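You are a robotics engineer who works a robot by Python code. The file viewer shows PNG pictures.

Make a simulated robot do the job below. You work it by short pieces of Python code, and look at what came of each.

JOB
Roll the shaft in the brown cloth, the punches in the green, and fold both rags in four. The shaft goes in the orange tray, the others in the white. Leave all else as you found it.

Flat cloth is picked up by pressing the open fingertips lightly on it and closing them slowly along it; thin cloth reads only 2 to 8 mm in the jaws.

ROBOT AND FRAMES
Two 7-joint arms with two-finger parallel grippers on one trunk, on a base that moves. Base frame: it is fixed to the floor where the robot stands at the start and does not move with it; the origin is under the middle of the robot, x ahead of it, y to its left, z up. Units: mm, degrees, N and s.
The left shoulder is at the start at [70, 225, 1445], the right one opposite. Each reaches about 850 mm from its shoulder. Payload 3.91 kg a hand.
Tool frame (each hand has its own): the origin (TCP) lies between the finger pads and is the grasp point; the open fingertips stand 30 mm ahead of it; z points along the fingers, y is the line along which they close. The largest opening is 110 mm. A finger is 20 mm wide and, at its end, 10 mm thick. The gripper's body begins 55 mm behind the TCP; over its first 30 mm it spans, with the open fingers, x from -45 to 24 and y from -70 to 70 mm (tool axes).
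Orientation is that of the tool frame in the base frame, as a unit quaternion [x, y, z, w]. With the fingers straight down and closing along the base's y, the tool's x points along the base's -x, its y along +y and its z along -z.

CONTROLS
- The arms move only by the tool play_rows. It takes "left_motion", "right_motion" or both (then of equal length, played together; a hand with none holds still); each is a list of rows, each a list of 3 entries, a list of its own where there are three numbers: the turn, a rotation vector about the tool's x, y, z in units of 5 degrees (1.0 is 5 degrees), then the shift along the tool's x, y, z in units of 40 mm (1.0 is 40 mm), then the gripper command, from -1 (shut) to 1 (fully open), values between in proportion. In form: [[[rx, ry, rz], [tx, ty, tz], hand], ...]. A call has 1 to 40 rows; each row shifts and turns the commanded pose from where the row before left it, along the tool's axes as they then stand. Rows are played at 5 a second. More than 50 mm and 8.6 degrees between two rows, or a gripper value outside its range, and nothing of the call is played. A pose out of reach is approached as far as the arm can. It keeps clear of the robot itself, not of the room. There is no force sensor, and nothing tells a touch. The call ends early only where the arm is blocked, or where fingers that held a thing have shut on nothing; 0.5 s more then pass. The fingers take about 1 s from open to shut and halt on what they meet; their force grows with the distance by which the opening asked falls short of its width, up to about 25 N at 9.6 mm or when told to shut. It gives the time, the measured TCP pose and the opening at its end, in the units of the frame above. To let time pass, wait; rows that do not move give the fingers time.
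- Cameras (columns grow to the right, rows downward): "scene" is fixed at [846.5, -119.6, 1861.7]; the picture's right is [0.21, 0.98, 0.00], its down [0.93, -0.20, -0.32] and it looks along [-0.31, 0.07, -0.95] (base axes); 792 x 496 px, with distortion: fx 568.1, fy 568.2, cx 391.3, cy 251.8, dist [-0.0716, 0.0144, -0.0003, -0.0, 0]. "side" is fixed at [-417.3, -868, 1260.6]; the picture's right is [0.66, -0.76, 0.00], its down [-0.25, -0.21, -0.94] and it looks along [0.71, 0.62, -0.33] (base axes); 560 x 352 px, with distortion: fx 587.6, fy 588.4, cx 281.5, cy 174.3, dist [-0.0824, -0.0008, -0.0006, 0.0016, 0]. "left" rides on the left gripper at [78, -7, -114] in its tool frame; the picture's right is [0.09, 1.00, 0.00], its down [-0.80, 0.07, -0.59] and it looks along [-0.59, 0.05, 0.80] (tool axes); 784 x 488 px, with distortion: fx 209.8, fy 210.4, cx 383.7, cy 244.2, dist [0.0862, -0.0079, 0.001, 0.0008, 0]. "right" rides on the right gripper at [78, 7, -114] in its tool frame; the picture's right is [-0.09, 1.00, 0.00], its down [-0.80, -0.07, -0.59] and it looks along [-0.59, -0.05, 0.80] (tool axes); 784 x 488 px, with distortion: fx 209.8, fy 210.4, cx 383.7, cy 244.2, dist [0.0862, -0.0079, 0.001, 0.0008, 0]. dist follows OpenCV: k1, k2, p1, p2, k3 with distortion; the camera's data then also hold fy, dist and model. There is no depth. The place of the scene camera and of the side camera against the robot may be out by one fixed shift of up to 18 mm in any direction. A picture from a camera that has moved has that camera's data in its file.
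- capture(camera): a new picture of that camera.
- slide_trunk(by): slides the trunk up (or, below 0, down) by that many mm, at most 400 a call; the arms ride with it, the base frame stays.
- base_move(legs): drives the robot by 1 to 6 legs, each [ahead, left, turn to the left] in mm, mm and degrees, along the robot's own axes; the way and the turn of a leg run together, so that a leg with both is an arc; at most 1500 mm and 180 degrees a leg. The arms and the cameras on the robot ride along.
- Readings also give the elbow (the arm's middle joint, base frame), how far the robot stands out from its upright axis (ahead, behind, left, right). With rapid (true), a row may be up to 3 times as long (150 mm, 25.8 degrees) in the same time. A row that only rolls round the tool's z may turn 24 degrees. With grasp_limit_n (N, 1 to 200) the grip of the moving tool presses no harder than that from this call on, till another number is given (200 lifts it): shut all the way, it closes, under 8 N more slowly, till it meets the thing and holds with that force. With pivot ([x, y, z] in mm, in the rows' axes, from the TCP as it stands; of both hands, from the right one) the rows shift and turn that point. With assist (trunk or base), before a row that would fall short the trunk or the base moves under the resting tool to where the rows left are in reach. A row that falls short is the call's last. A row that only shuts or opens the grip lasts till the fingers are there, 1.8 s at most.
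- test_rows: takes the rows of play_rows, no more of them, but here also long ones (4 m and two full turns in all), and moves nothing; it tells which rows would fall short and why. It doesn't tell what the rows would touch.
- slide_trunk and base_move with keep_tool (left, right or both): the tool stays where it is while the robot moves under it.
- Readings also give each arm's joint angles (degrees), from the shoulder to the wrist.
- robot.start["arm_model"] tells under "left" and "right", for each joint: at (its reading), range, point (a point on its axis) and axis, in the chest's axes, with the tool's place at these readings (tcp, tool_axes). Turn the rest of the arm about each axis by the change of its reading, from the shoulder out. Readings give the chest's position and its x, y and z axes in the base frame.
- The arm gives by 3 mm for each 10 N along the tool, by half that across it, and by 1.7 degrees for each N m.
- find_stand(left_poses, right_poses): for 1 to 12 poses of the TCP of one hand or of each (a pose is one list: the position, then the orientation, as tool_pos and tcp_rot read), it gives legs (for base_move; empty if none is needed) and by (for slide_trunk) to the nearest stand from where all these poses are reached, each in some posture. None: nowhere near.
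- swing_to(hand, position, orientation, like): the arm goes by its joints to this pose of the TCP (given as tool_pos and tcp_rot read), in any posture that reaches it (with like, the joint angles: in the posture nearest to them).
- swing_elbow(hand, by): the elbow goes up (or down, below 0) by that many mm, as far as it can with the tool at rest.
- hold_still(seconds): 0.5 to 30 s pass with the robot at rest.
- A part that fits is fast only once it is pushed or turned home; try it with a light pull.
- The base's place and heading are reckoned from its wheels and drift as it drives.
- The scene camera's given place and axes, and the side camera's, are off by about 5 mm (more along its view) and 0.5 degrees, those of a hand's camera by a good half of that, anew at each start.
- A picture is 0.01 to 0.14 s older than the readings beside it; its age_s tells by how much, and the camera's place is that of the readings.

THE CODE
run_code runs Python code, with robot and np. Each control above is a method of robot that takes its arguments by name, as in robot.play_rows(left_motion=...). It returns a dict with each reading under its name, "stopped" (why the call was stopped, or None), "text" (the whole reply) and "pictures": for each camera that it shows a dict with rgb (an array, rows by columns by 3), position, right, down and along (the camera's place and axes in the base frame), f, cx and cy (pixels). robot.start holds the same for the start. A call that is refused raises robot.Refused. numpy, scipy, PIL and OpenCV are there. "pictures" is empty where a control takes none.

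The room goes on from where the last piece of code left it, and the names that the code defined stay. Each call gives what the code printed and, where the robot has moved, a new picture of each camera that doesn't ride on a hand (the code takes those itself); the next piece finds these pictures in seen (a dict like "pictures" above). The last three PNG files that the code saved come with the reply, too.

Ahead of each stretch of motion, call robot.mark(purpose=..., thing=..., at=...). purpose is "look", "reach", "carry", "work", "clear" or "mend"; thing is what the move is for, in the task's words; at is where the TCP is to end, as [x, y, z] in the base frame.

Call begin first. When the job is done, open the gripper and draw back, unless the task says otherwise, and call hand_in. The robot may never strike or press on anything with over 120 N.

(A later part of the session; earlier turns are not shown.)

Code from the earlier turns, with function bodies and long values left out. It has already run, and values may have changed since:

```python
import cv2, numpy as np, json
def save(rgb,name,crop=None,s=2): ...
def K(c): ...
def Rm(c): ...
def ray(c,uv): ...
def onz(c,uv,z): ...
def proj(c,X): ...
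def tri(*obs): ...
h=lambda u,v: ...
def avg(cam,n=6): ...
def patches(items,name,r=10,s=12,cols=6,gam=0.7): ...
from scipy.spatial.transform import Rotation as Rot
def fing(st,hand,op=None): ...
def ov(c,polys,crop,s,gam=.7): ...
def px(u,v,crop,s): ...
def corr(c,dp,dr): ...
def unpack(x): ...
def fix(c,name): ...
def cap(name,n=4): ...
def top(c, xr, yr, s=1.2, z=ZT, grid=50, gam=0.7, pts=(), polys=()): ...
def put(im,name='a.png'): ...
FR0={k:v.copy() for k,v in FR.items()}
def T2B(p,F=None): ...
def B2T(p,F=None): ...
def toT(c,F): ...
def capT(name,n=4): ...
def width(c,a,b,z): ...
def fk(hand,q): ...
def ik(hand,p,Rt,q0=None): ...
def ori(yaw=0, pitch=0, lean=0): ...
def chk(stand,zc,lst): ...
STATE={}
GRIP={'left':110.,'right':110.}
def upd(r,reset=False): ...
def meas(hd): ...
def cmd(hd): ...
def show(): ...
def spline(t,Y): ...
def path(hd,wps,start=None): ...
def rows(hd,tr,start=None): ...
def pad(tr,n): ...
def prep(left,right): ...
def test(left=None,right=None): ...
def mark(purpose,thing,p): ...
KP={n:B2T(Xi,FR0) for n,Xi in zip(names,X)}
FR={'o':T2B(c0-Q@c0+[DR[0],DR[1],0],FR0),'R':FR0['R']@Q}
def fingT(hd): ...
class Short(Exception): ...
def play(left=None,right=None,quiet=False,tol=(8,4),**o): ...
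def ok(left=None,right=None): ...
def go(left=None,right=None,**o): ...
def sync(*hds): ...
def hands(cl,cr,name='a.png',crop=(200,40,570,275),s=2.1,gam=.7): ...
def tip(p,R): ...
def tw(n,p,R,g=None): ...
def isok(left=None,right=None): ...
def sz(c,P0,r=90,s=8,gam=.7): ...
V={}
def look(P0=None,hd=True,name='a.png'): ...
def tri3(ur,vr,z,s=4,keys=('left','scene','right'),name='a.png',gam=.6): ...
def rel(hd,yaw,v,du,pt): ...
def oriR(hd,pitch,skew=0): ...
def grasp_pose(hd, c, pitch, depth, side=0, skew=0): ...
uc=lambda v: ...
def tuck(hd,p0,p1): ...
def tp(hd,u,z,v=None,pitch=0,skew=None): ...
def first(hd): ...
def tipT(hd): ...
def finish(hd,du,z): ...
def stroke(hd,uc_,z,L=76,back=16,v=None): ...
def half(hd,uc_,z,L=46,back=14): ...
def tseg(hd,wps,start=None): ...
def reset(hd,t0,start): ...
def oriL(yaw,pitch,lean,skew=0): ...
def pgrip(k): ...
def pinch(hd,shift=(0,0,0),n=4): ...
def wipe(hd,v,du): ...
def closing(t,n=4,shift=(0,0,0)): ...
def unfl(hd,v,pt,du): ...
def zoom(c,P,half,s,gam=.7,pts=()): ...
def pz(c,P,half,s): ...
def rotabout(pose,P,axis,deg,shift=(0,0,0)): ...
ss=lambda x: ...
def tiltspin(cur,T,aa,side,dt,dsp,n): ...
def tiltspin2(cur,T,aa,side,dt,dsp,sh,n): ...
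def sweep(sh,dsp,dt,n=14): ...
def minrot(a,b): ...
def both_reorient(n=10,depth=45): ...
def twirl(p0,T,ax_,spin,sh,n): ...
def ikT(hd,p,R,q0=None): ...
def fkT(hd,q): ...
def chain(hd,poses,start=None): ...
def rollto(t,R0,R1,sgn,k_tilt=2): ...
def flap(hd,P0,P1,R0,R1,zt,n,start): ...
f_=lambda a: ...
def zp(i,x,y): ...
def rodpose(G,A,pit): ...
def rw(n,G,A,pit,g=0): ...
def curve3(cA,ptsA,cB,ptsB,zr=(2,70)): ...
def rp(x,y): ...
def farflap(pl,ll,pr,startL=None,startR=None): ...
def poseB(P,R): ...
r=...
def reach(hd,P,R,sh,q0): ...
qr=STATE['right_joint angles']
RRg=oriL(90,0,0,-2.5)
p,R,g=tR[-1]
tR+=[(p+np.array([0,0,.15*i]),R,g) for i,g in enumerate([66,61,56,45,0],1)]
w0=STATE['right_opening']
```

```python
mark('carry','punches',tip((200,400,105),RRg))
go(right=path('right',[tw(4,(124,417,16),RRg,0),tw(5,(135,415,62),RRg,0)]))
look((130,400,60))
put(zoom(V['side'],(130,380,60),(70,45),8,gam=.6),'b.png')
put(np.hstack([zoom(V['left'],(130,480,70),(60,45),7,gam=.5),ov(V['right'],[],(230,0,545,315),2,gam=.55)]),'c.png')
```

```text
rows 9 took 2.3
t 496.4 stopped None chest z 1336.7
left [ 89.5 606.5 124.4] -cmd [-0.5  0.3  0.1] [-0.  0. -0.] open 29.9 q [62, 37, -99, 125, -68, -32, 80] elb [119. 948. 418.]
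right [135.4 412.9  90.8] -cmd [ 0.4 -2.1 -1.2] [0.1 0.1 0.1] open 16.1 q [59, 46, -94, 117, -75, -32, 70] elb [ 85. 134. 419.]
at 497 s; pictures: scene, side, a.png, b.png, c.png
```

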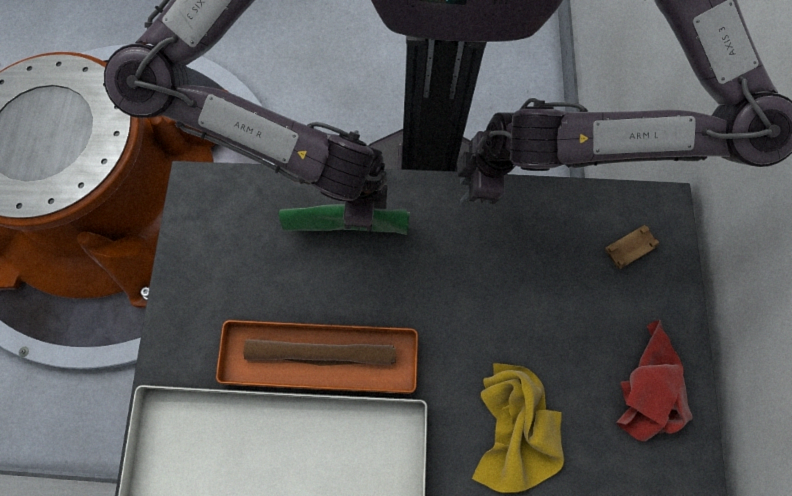

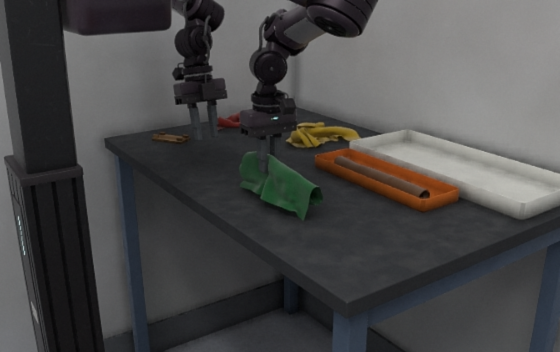

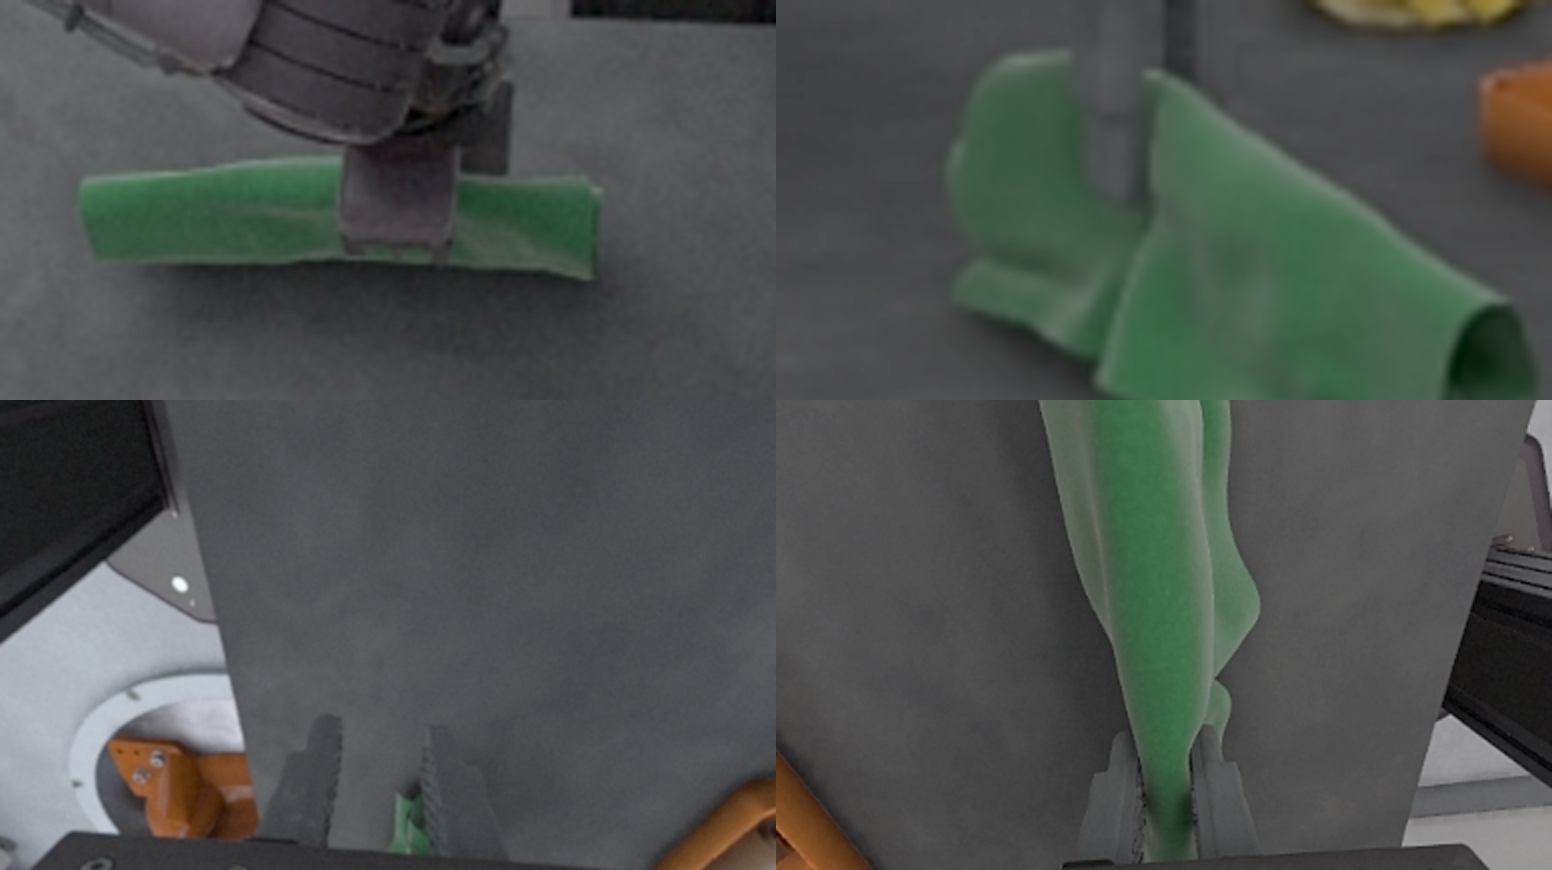

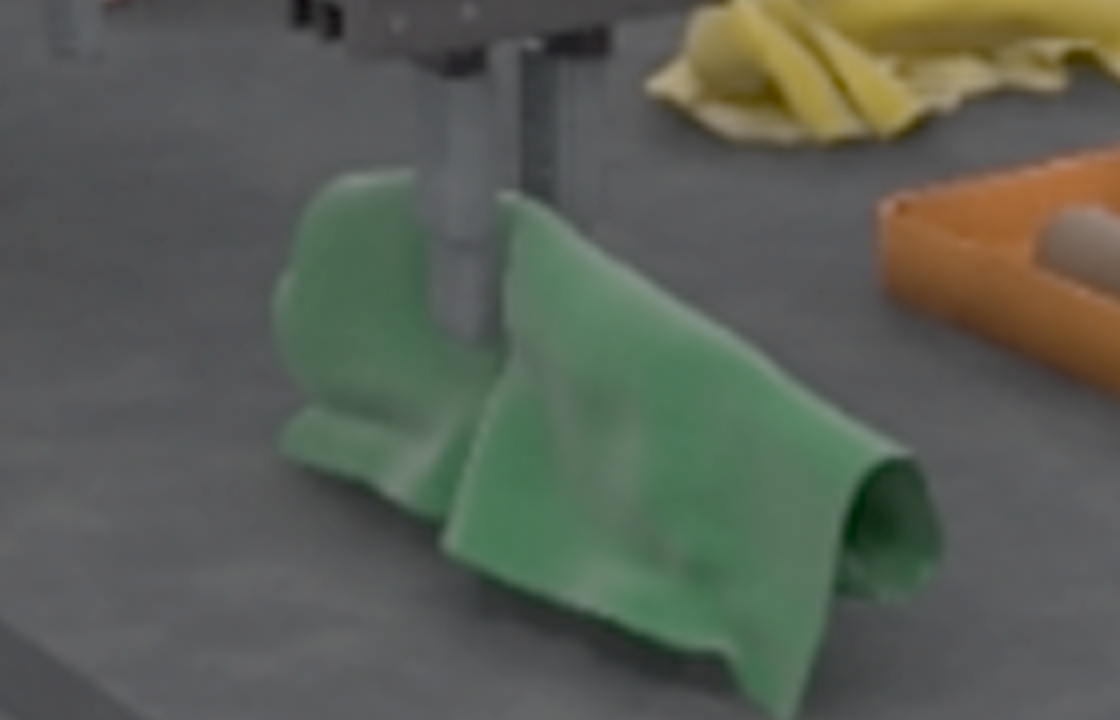

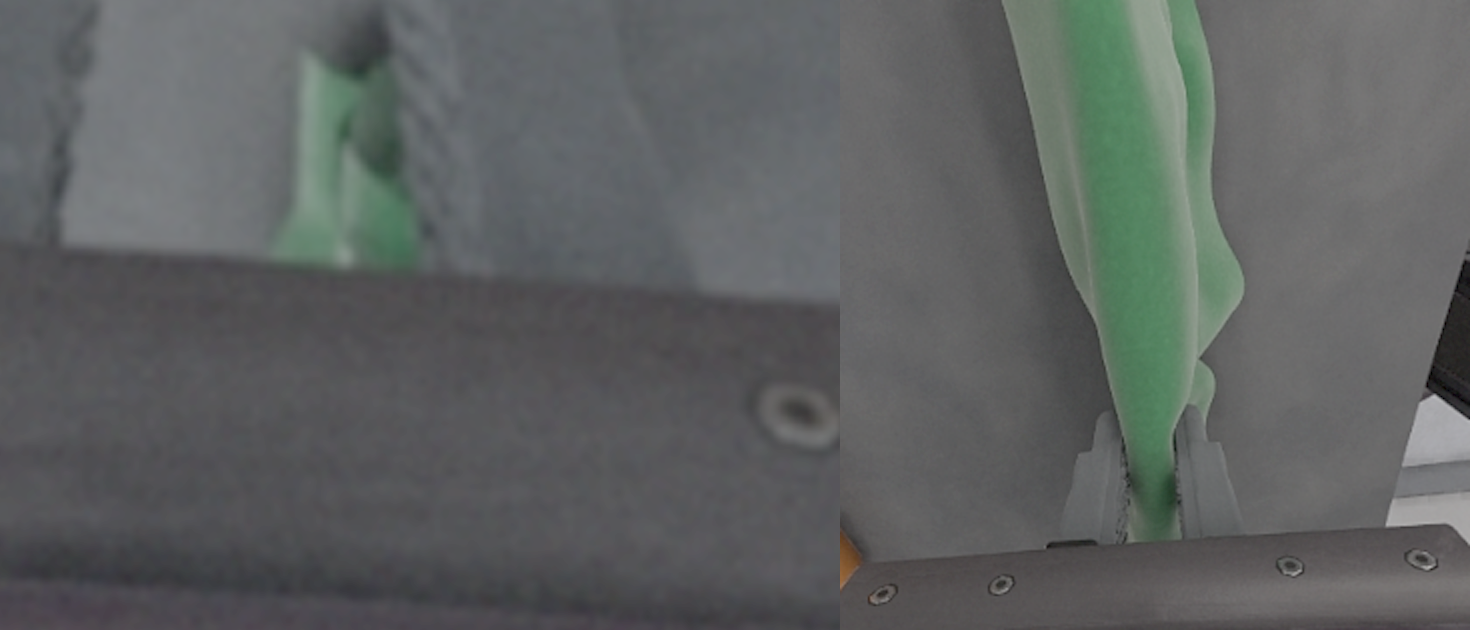

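```python
mark('carry','punches',(290,465,92))
r=robot.base_move(legs=[[155,50,0]]);upd(r,True);show();print(r['text'][:600])
GRIP['right']=0
look((290,450,60))
put(np.vstack([ov(V[k],[],(0,0,784,330),1.9) for k in('left','right')]),'b.png')
```

```text
t 503.4 stopped None chest z 1336.7
left [242.3 656.2 124.4] -cmd [0. 0. 0.] [0. 0. 0.] open 29.9 q [62, 37, -99, 125, -68, -32, 80] elb [271. 998. 418.]
right [288.7 463.   90.5] -cmd [0. 0. 0.] [0. 0. 0.] open 16.1 q [59, 46, -94, 117, -75, -32, 70] elb [240. 184. 419.]
t: 503.4
left_tool_pos: [620.2, 128.3, 923.9]
left_tcp_rot: [0.785, 0.61, -0.083, 0.064]
left_opening: 29.9
left_joint angles: [62.5, 36.6, -98.9, 125.1, -67.6, -31.6, 80.4]
left_elbow: [733.0, 452.0, 1218.0]
right_tool_pos: [617.0, -70.4, 890.0]
right_tcp_rot: [-0.597, 0.802, 0.002, 0.001]
right_opening: 16.1
right_joint angles: [58.6, 45.7, -94.4, 117.3, -74.7, -31.7, 70.4]
right_elbow: [500.0, -328.0, 1219.0]
trunk travel left (down, up): [-832.0, 108.0]
robot x, y, heading: [356.7, 146.9, -14.0]
stands out: [410.0, 260.0, 450.0, 490.0]
chest position: [358.2, 147.0, 1336.7]
chest axes: [[0
at 504 s; pictures: scene, side, a.png, b.png
```

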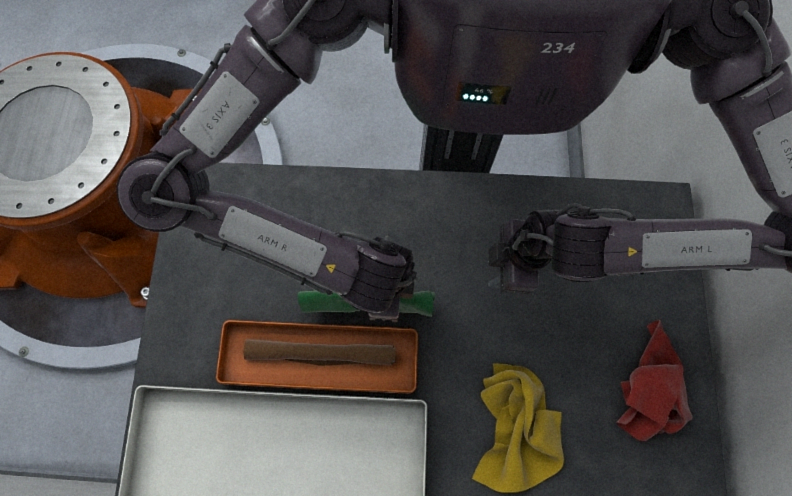

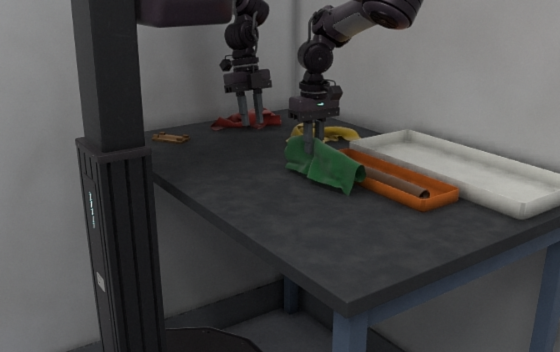

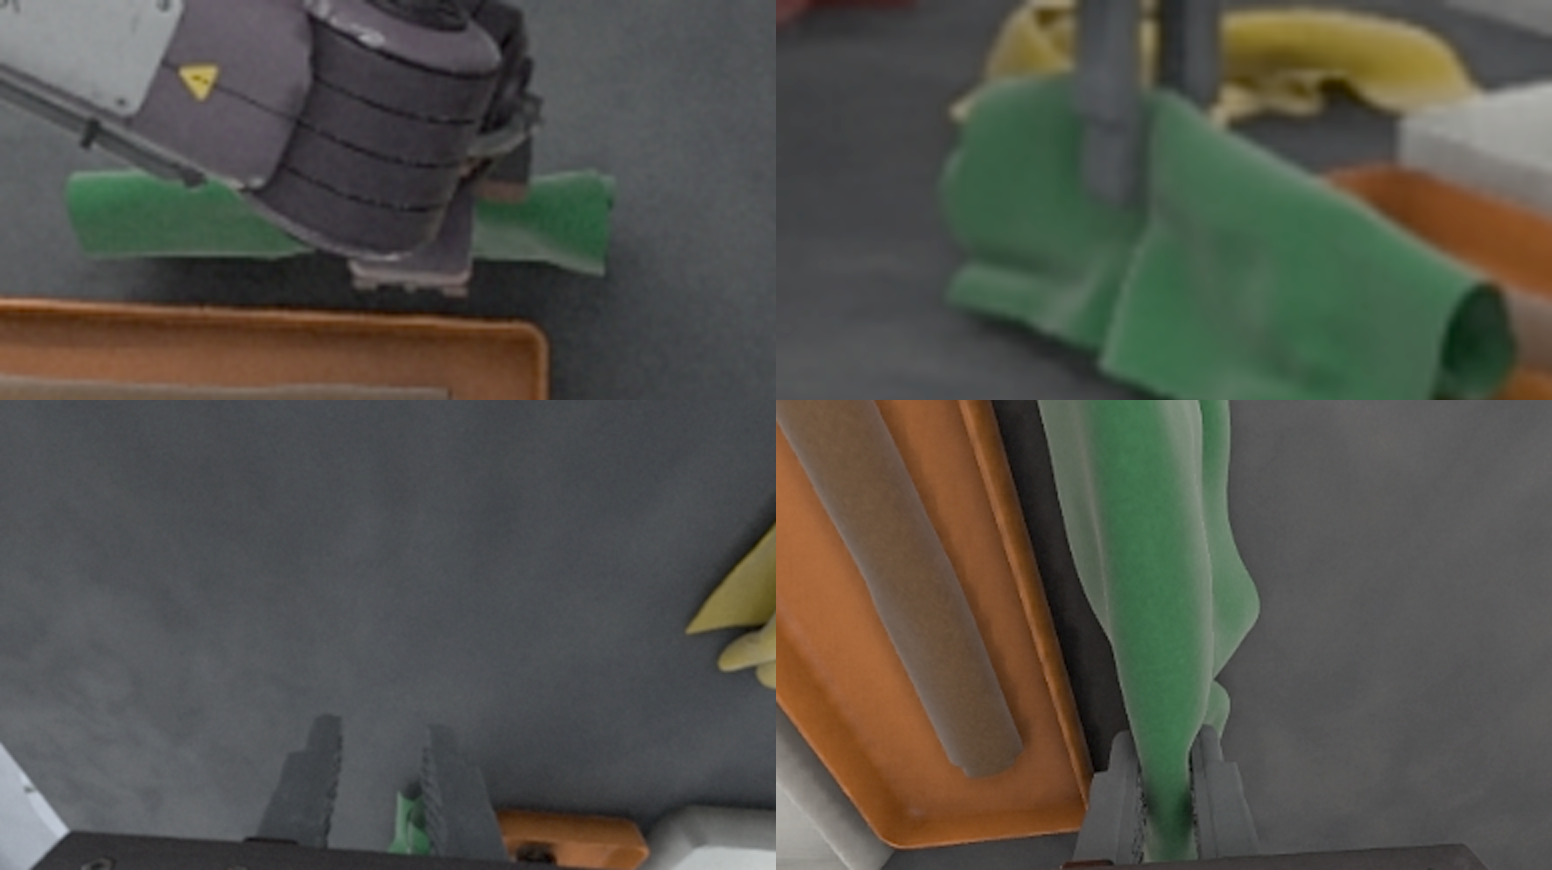

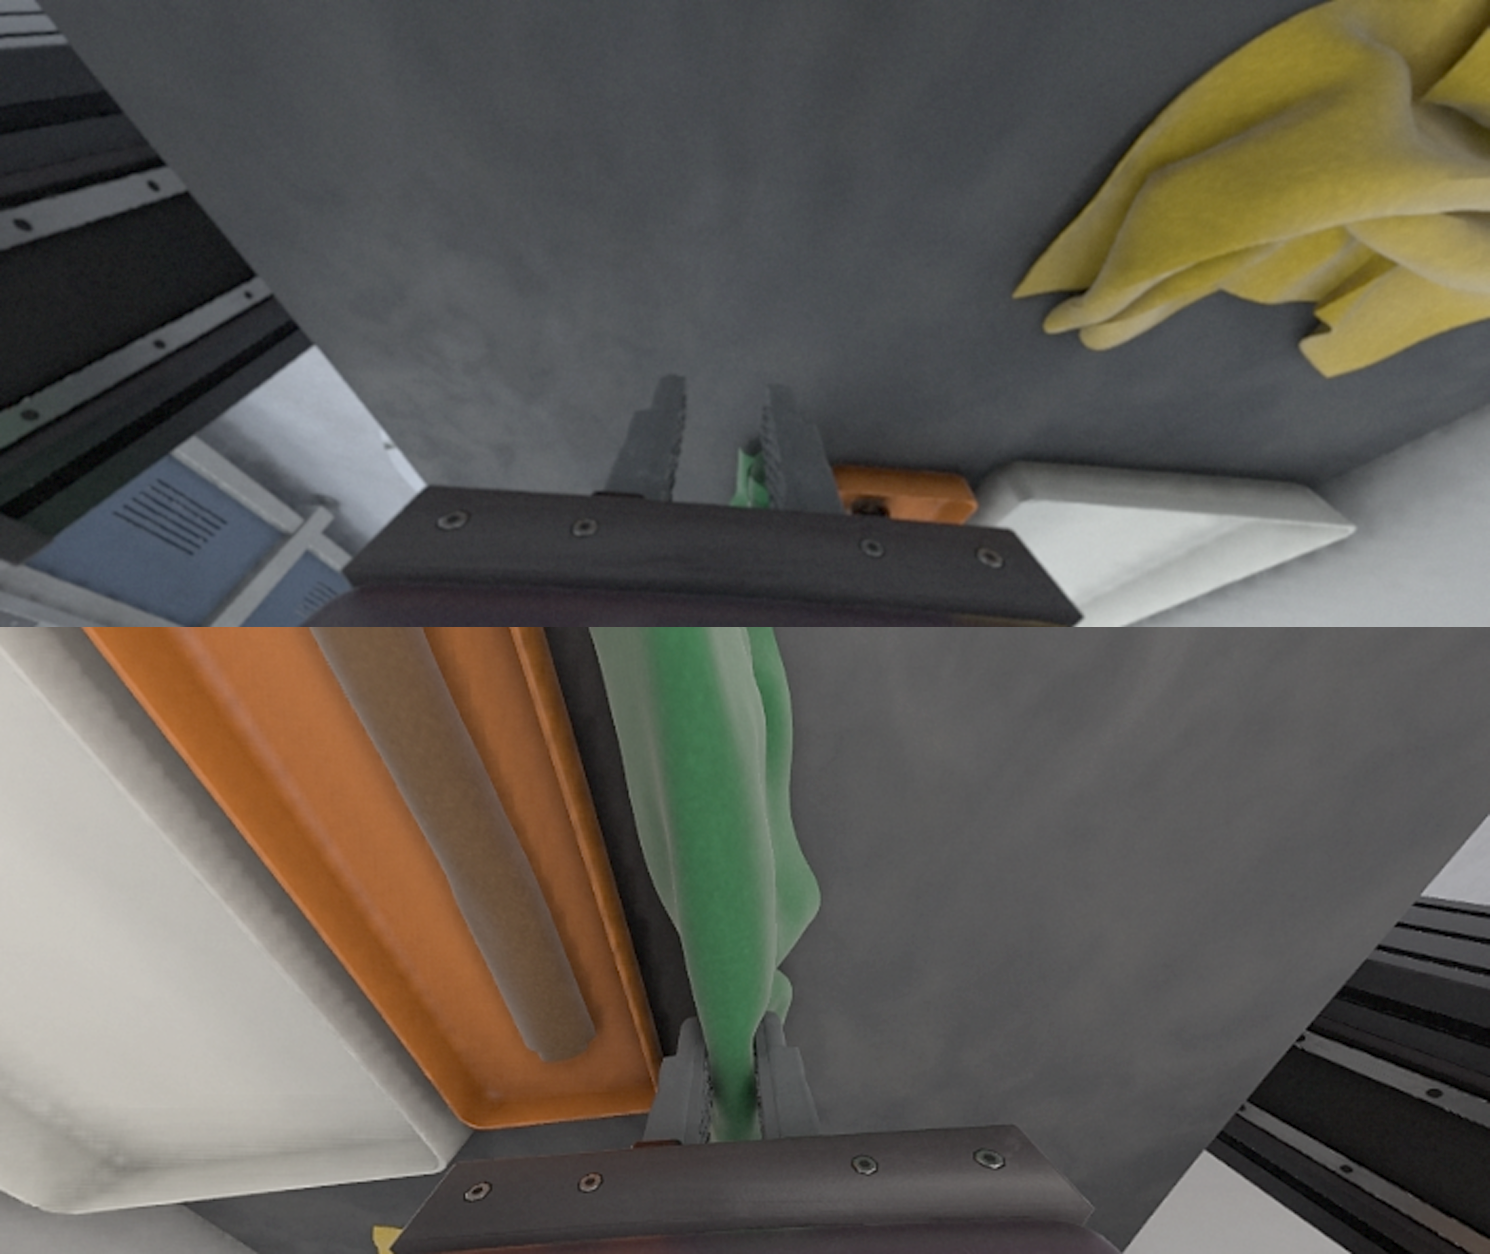

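```python
a=np.hstack([top(V[k],(300,560),(330,570),2.6,z=28,grid=20,gam=.55) for k in('right','scene')])
b=np.hstack([top(V[k],(360,620),(600,840),2.6,z=2,grid=20,gam=.55) for k in('left','scene')])
put(np.vstack([a,b]),'a.png')
```

```text
at 504 s; pictures: a.png
```

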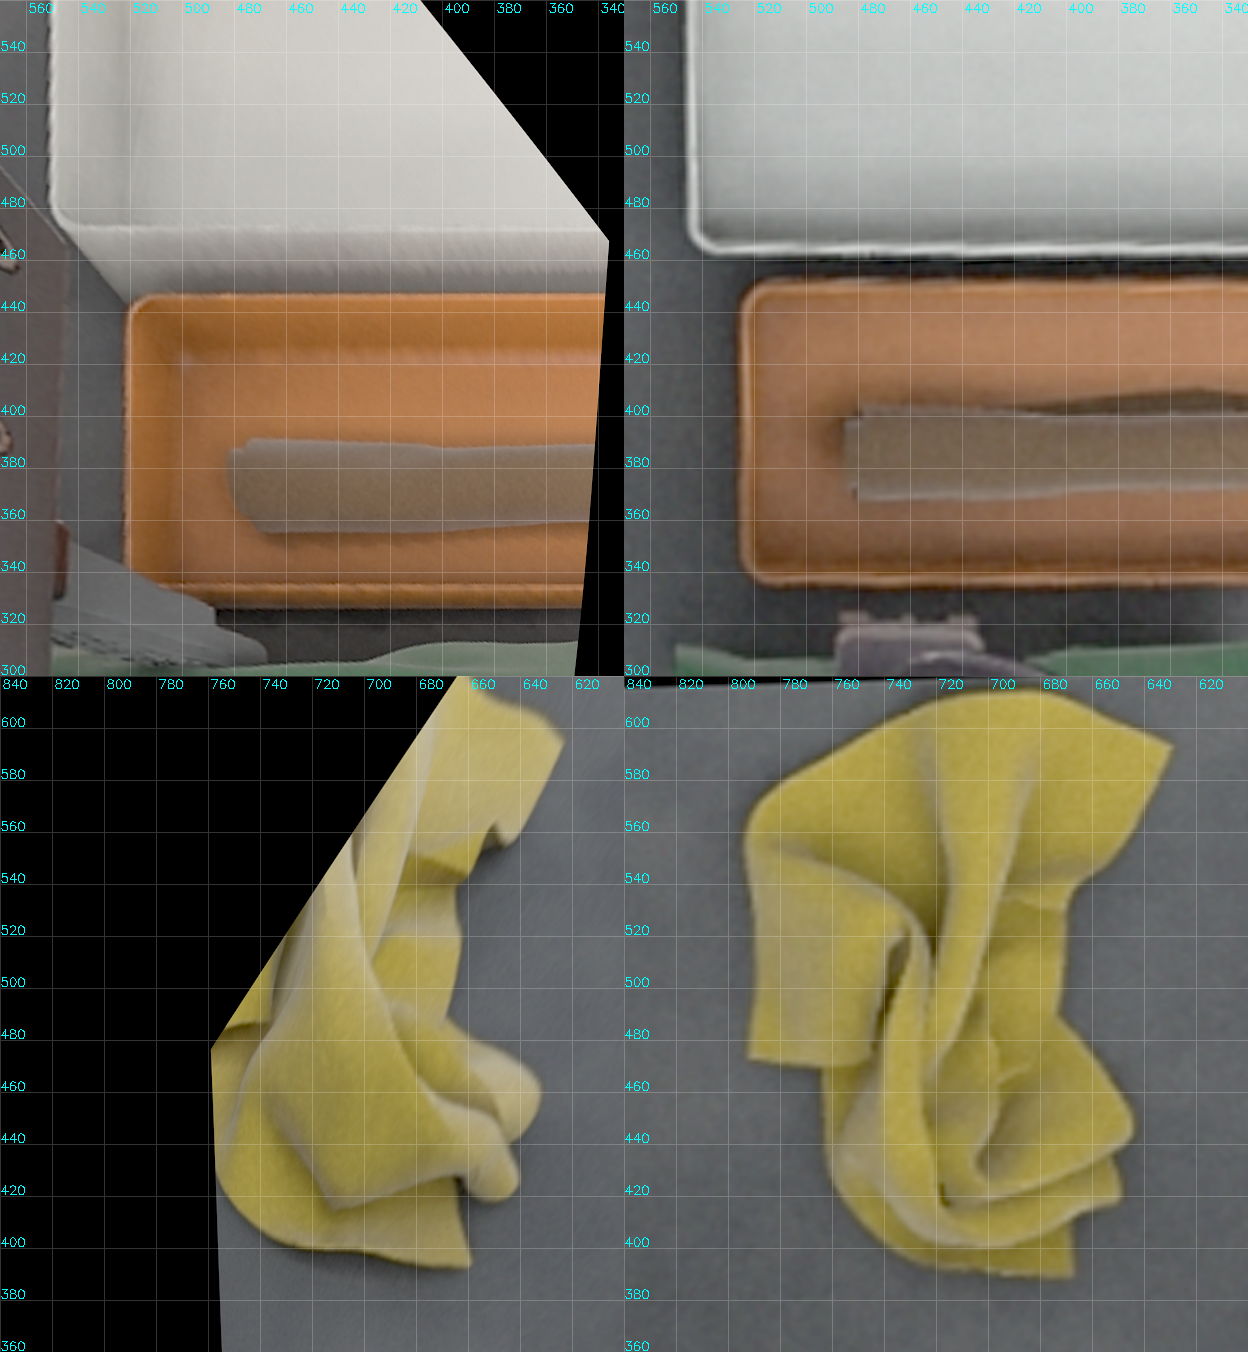

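```python
FR['o']=FR['o']-FR['R']@np.array([1,4.5,0])
p,R=cmd('right');print((p+30*R[:,2]).round(1))
Rs=ori(90,0,0)
mark('carry','punches',tip((520,200,27),ori(90,15,0)))
t1=path('right',[tw(3,(300,455,100),oriL(90,0,0,-2),0),tw(4,(400,360,118),Rs,0),tw(6,(560,215,114),ori(90,3,0),0),tw(4,(592,201,76),ori(90,5,0),0)])
t2=path('right',[tw(3,(576,200,53),ori(90,8,0),0),tw(3,(548,200,39),ori(90,12,0),0),tw(3,(528,200,32),ori(90,15,0),0),tw(2,(521,200,28),ori(90,15,0),0)],start=t1[-1])
test(right=t1+t2)
go(right=t1)
look((590,170,50))
put(np.hstack([zoom(V['side'],(590,170,45),(60,40),7,gam=.8),ov(V['right'],[],(190,0,600,280),2,gam=.8)]),'b.png')
```

```text
[289.6 467.6  60.5]
right_motion 28 max step 43.0 mm 1.4 deg
every row is in reach
rows 17 took 4.8
t 508.2 stopped None chest z 1337.5
left [243.5 660.2 124.4] -cmd [ 0.2 -0.5  0. ] [0. 0. 0.] open 29.9 q [62, 37, -99, 125, -67, -32, 80] elb [ 272. 1003.  418.]
right [589.3 200.9 107.7] -cmd [-0.1 -0.1  1.8] [-0.3 -0.1  0. ] open 16.1 q [77, 38, -104, 41, -62, 8, 7] elb [293. 223. 477.]
at 508 s; pictures: scene, side, a.png, b.png
```

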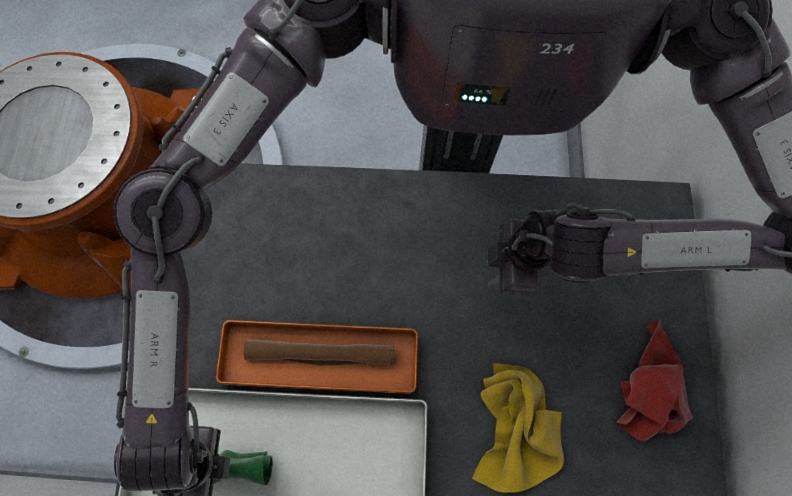

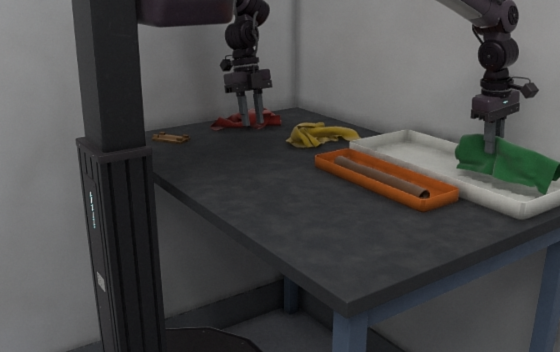

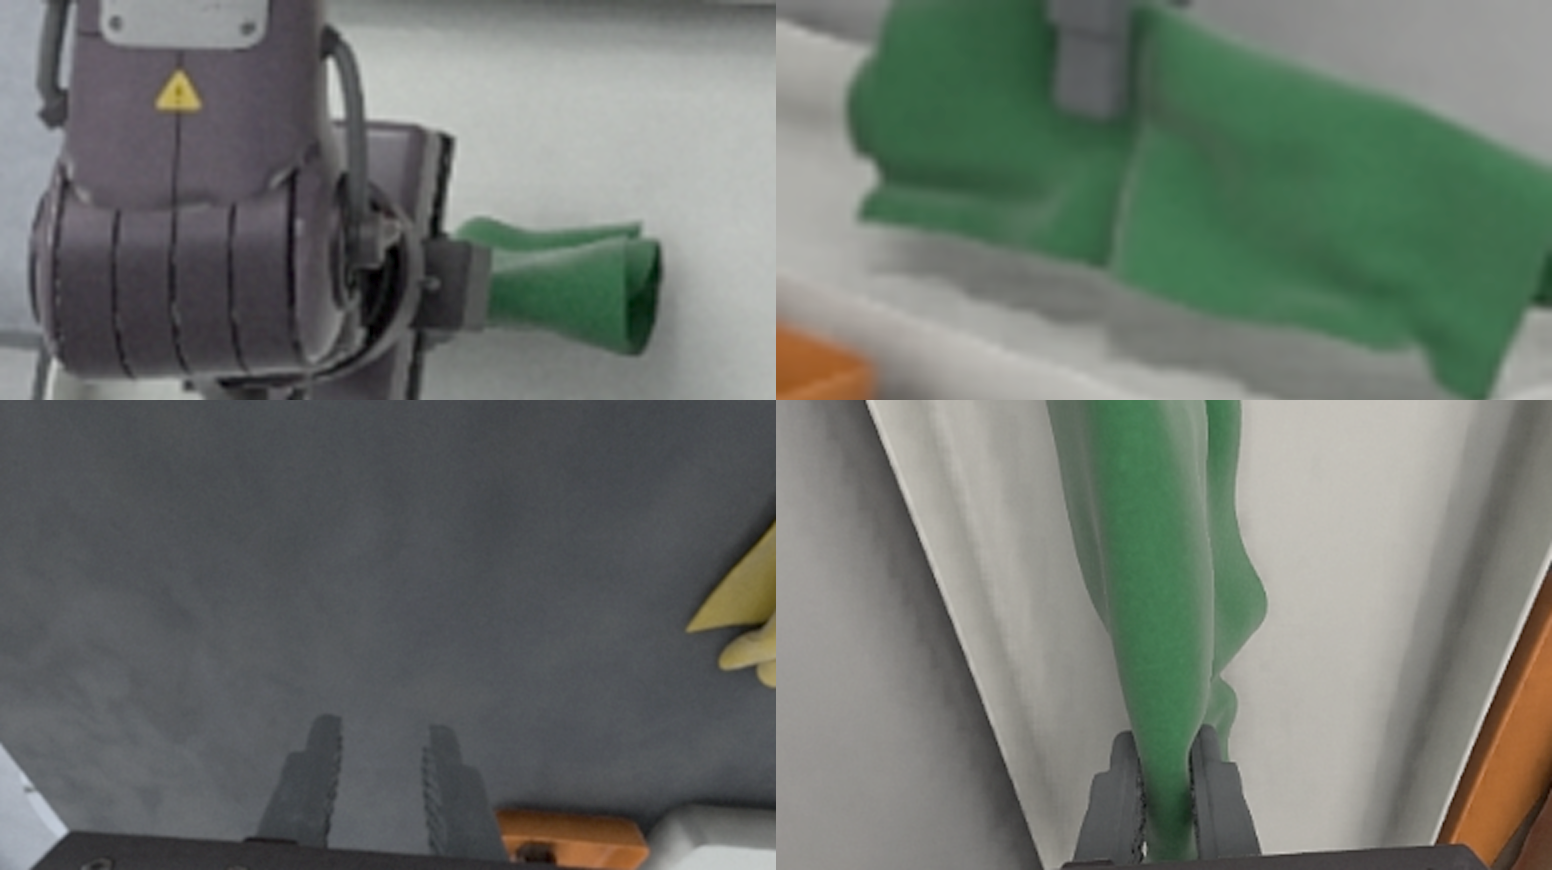

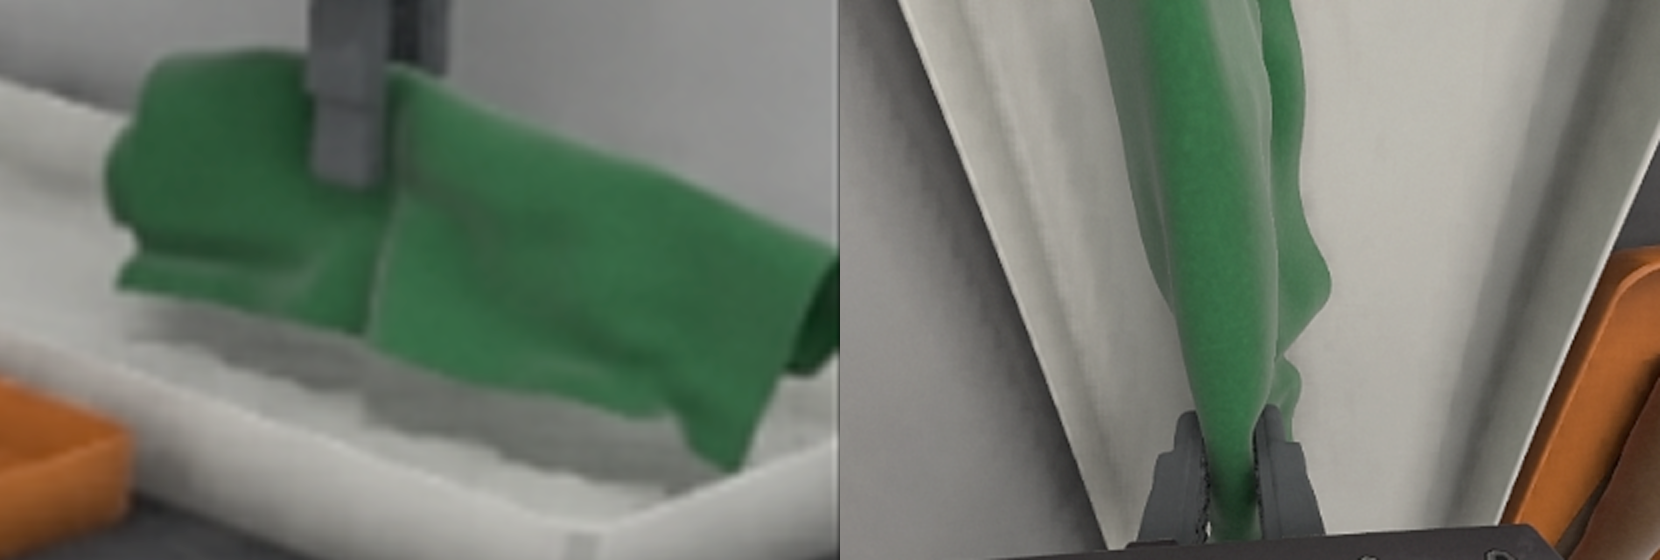

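```python
t2=path('right',[tw(2,(594,200,54),ori(90,7,0),0),tw(3,(572,200,41),ori(90,10,0),0),tw(4,(535,200,35),ori(90,14,0),0),tw(3,(521,200,28),ori(90,15,0),0)])
go(right=t2)
look((530,170,20))
put(np.hstack([zoom(V['side'],(540,170,35),(60,40),7,gam=.8),ov(V['right'],[],(190,0,600,280),2,gam=.8)]),'b.png')
put(np.hstack([top(V[k],(440,660),(20,330),2.6,z=8,grid=20,gam=.8) for k in('scene','right')]),'c.png')
```

```text
rows 12 took 2.9
t 511.1 stopped None chest z 1337.0
left [243.  660.6 124.3] -cmd [-0.3 -0.1 -0.1] [ 0.  -0.2  0. ] open 29.9 q [62, 37, -99, 125, -67, -32, 80] elb [ 272. 1003.  418.]
right [513.  200.6  61.3] -cmd [-0.3  0.6  4.3] [ 0.2 -0.3 -0. ] open 16.1 q [69, 60, -102, 75, -43, -6, 14] elb [206. 141. 472.]
at 511 s; pictures: scene, side, a.png, b.png, c.png
```

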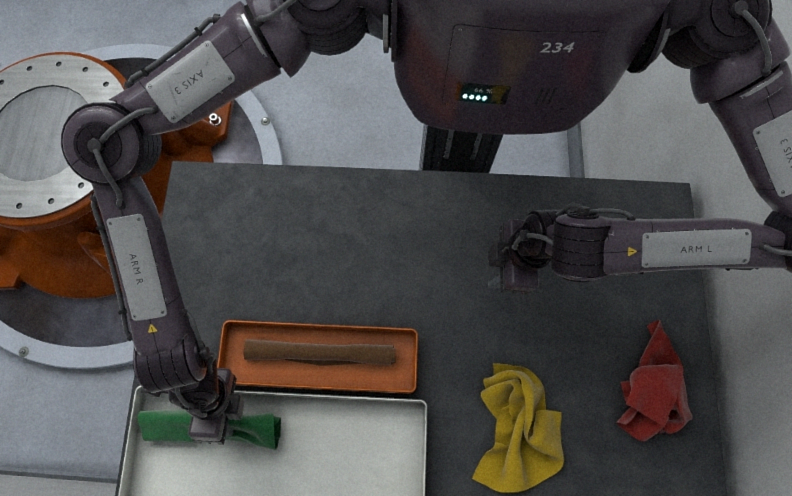

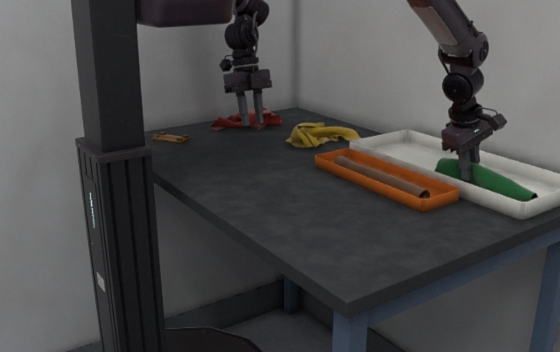

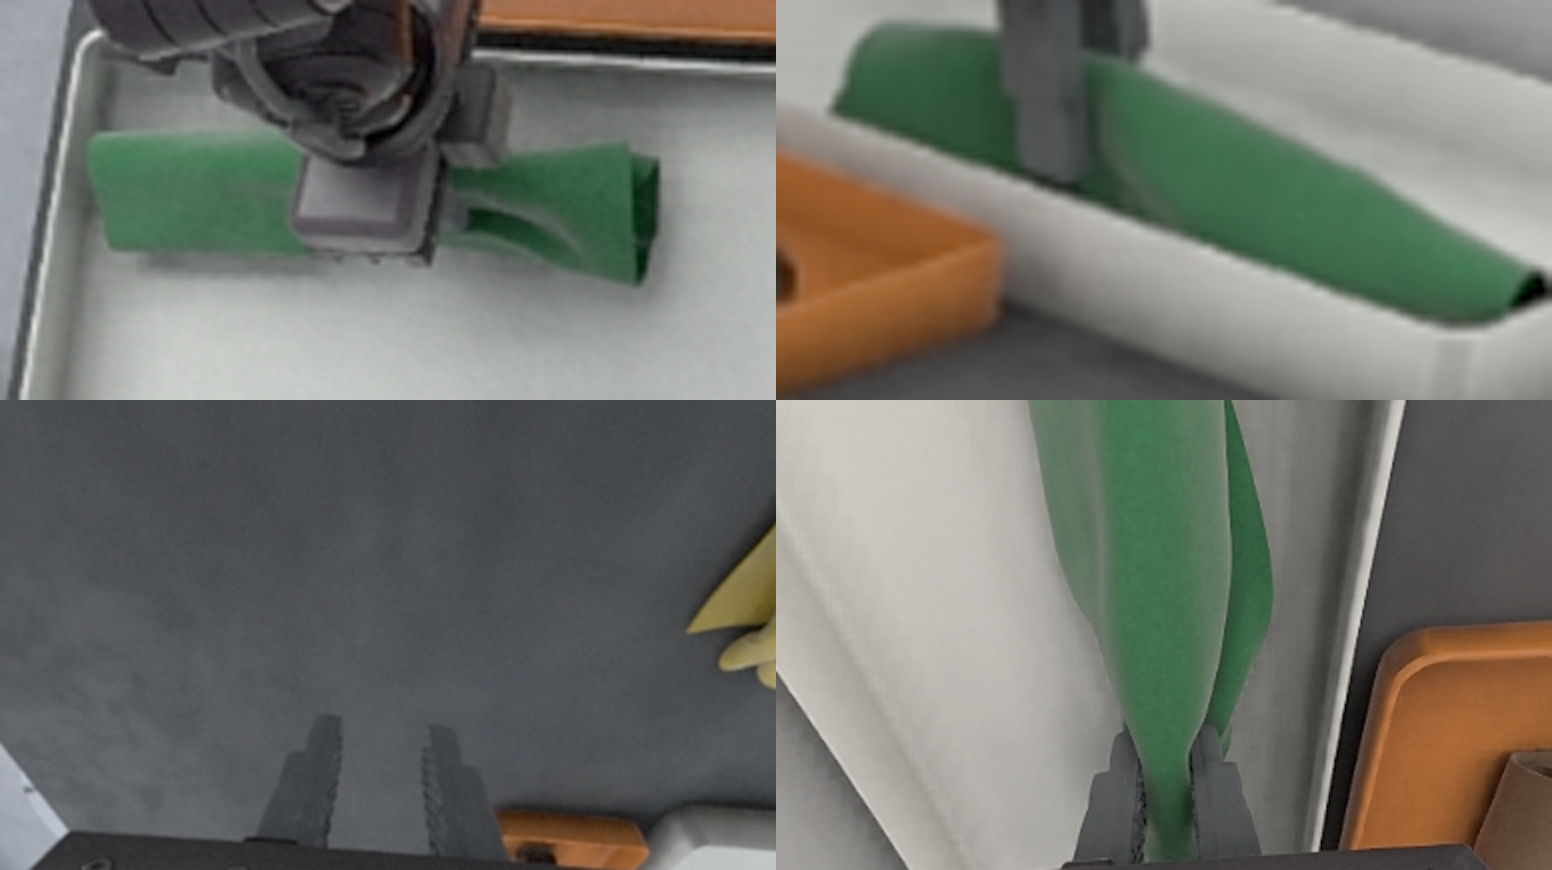

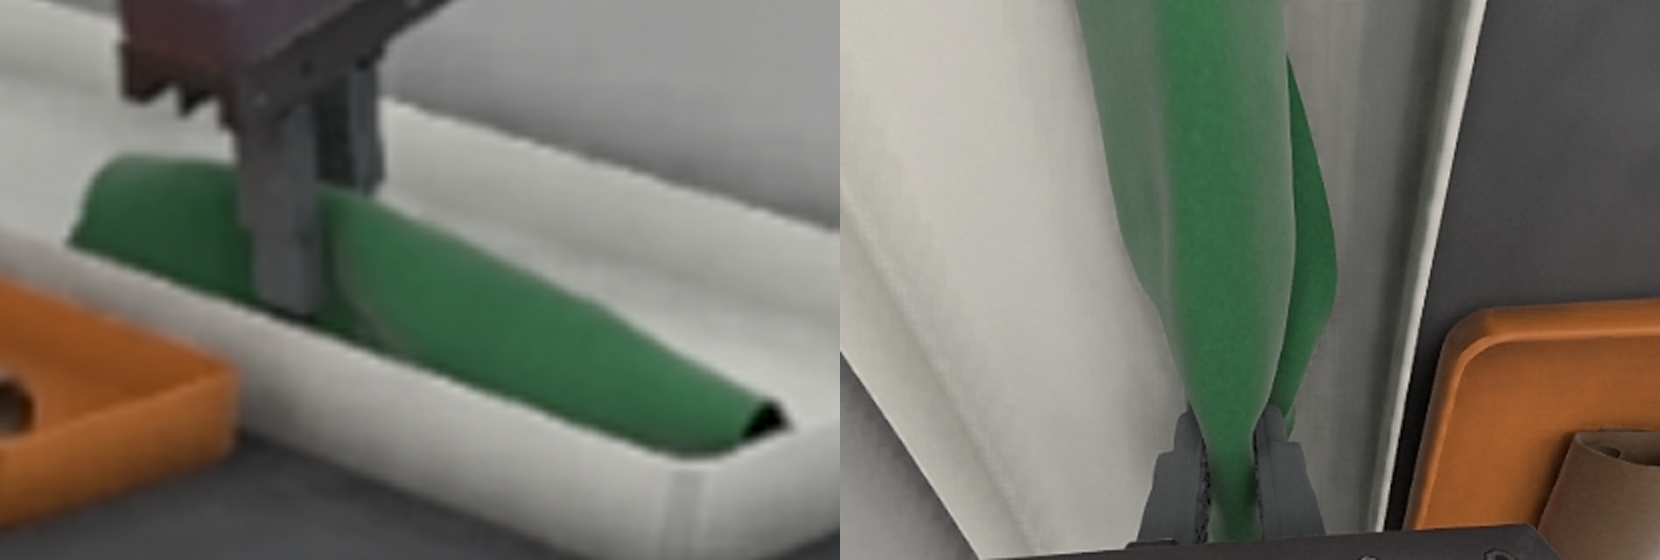

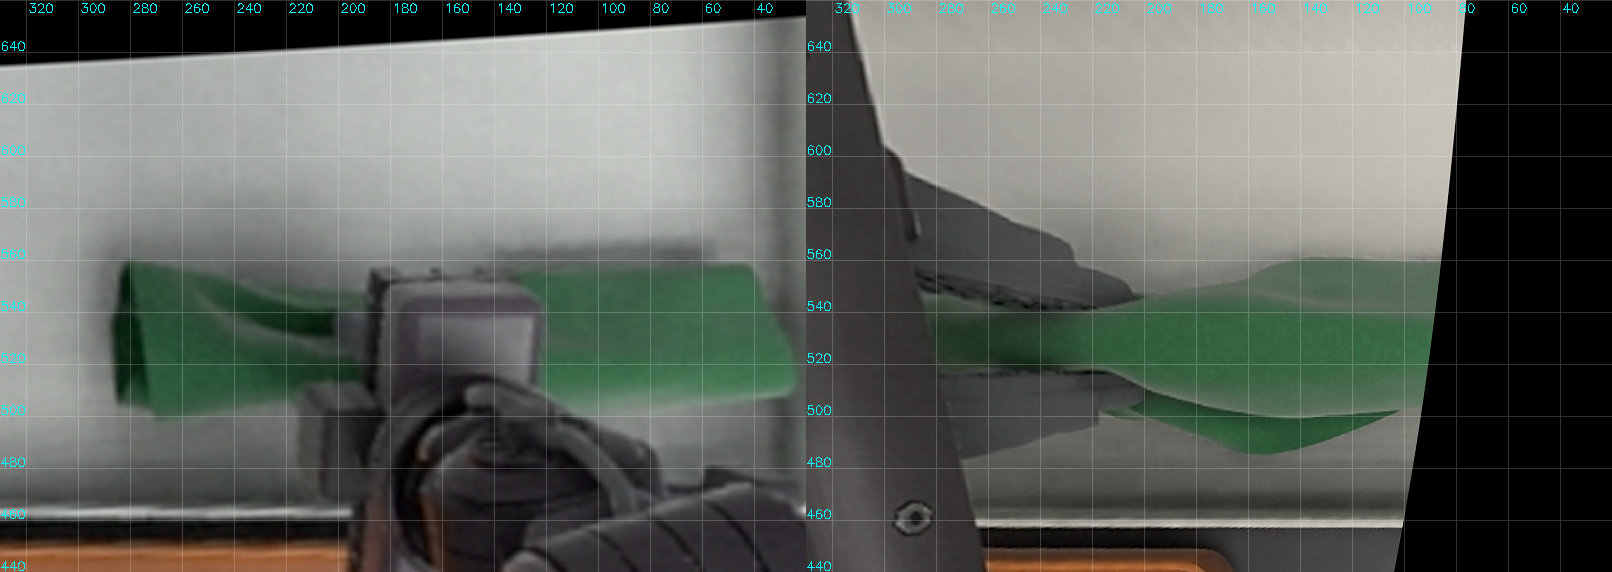

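```python
c=V['right']
a=zoom(c,(500,160,10),(45,110),5,gam=.5)
g=cv2.cvtColor(a,cv2.COLOR_RGB2GRAY);g=cv2.createCLAHE(4.0,(2,4)).apply(g)
put(np.hstack([a,np.dstack([g]*3),cv2.resize(ov(c,[],(290,0,520,230),4.78,gam=.5),(1100,1100))]),'a.png')
```

```text
at 511 s; pictures: a.png
```

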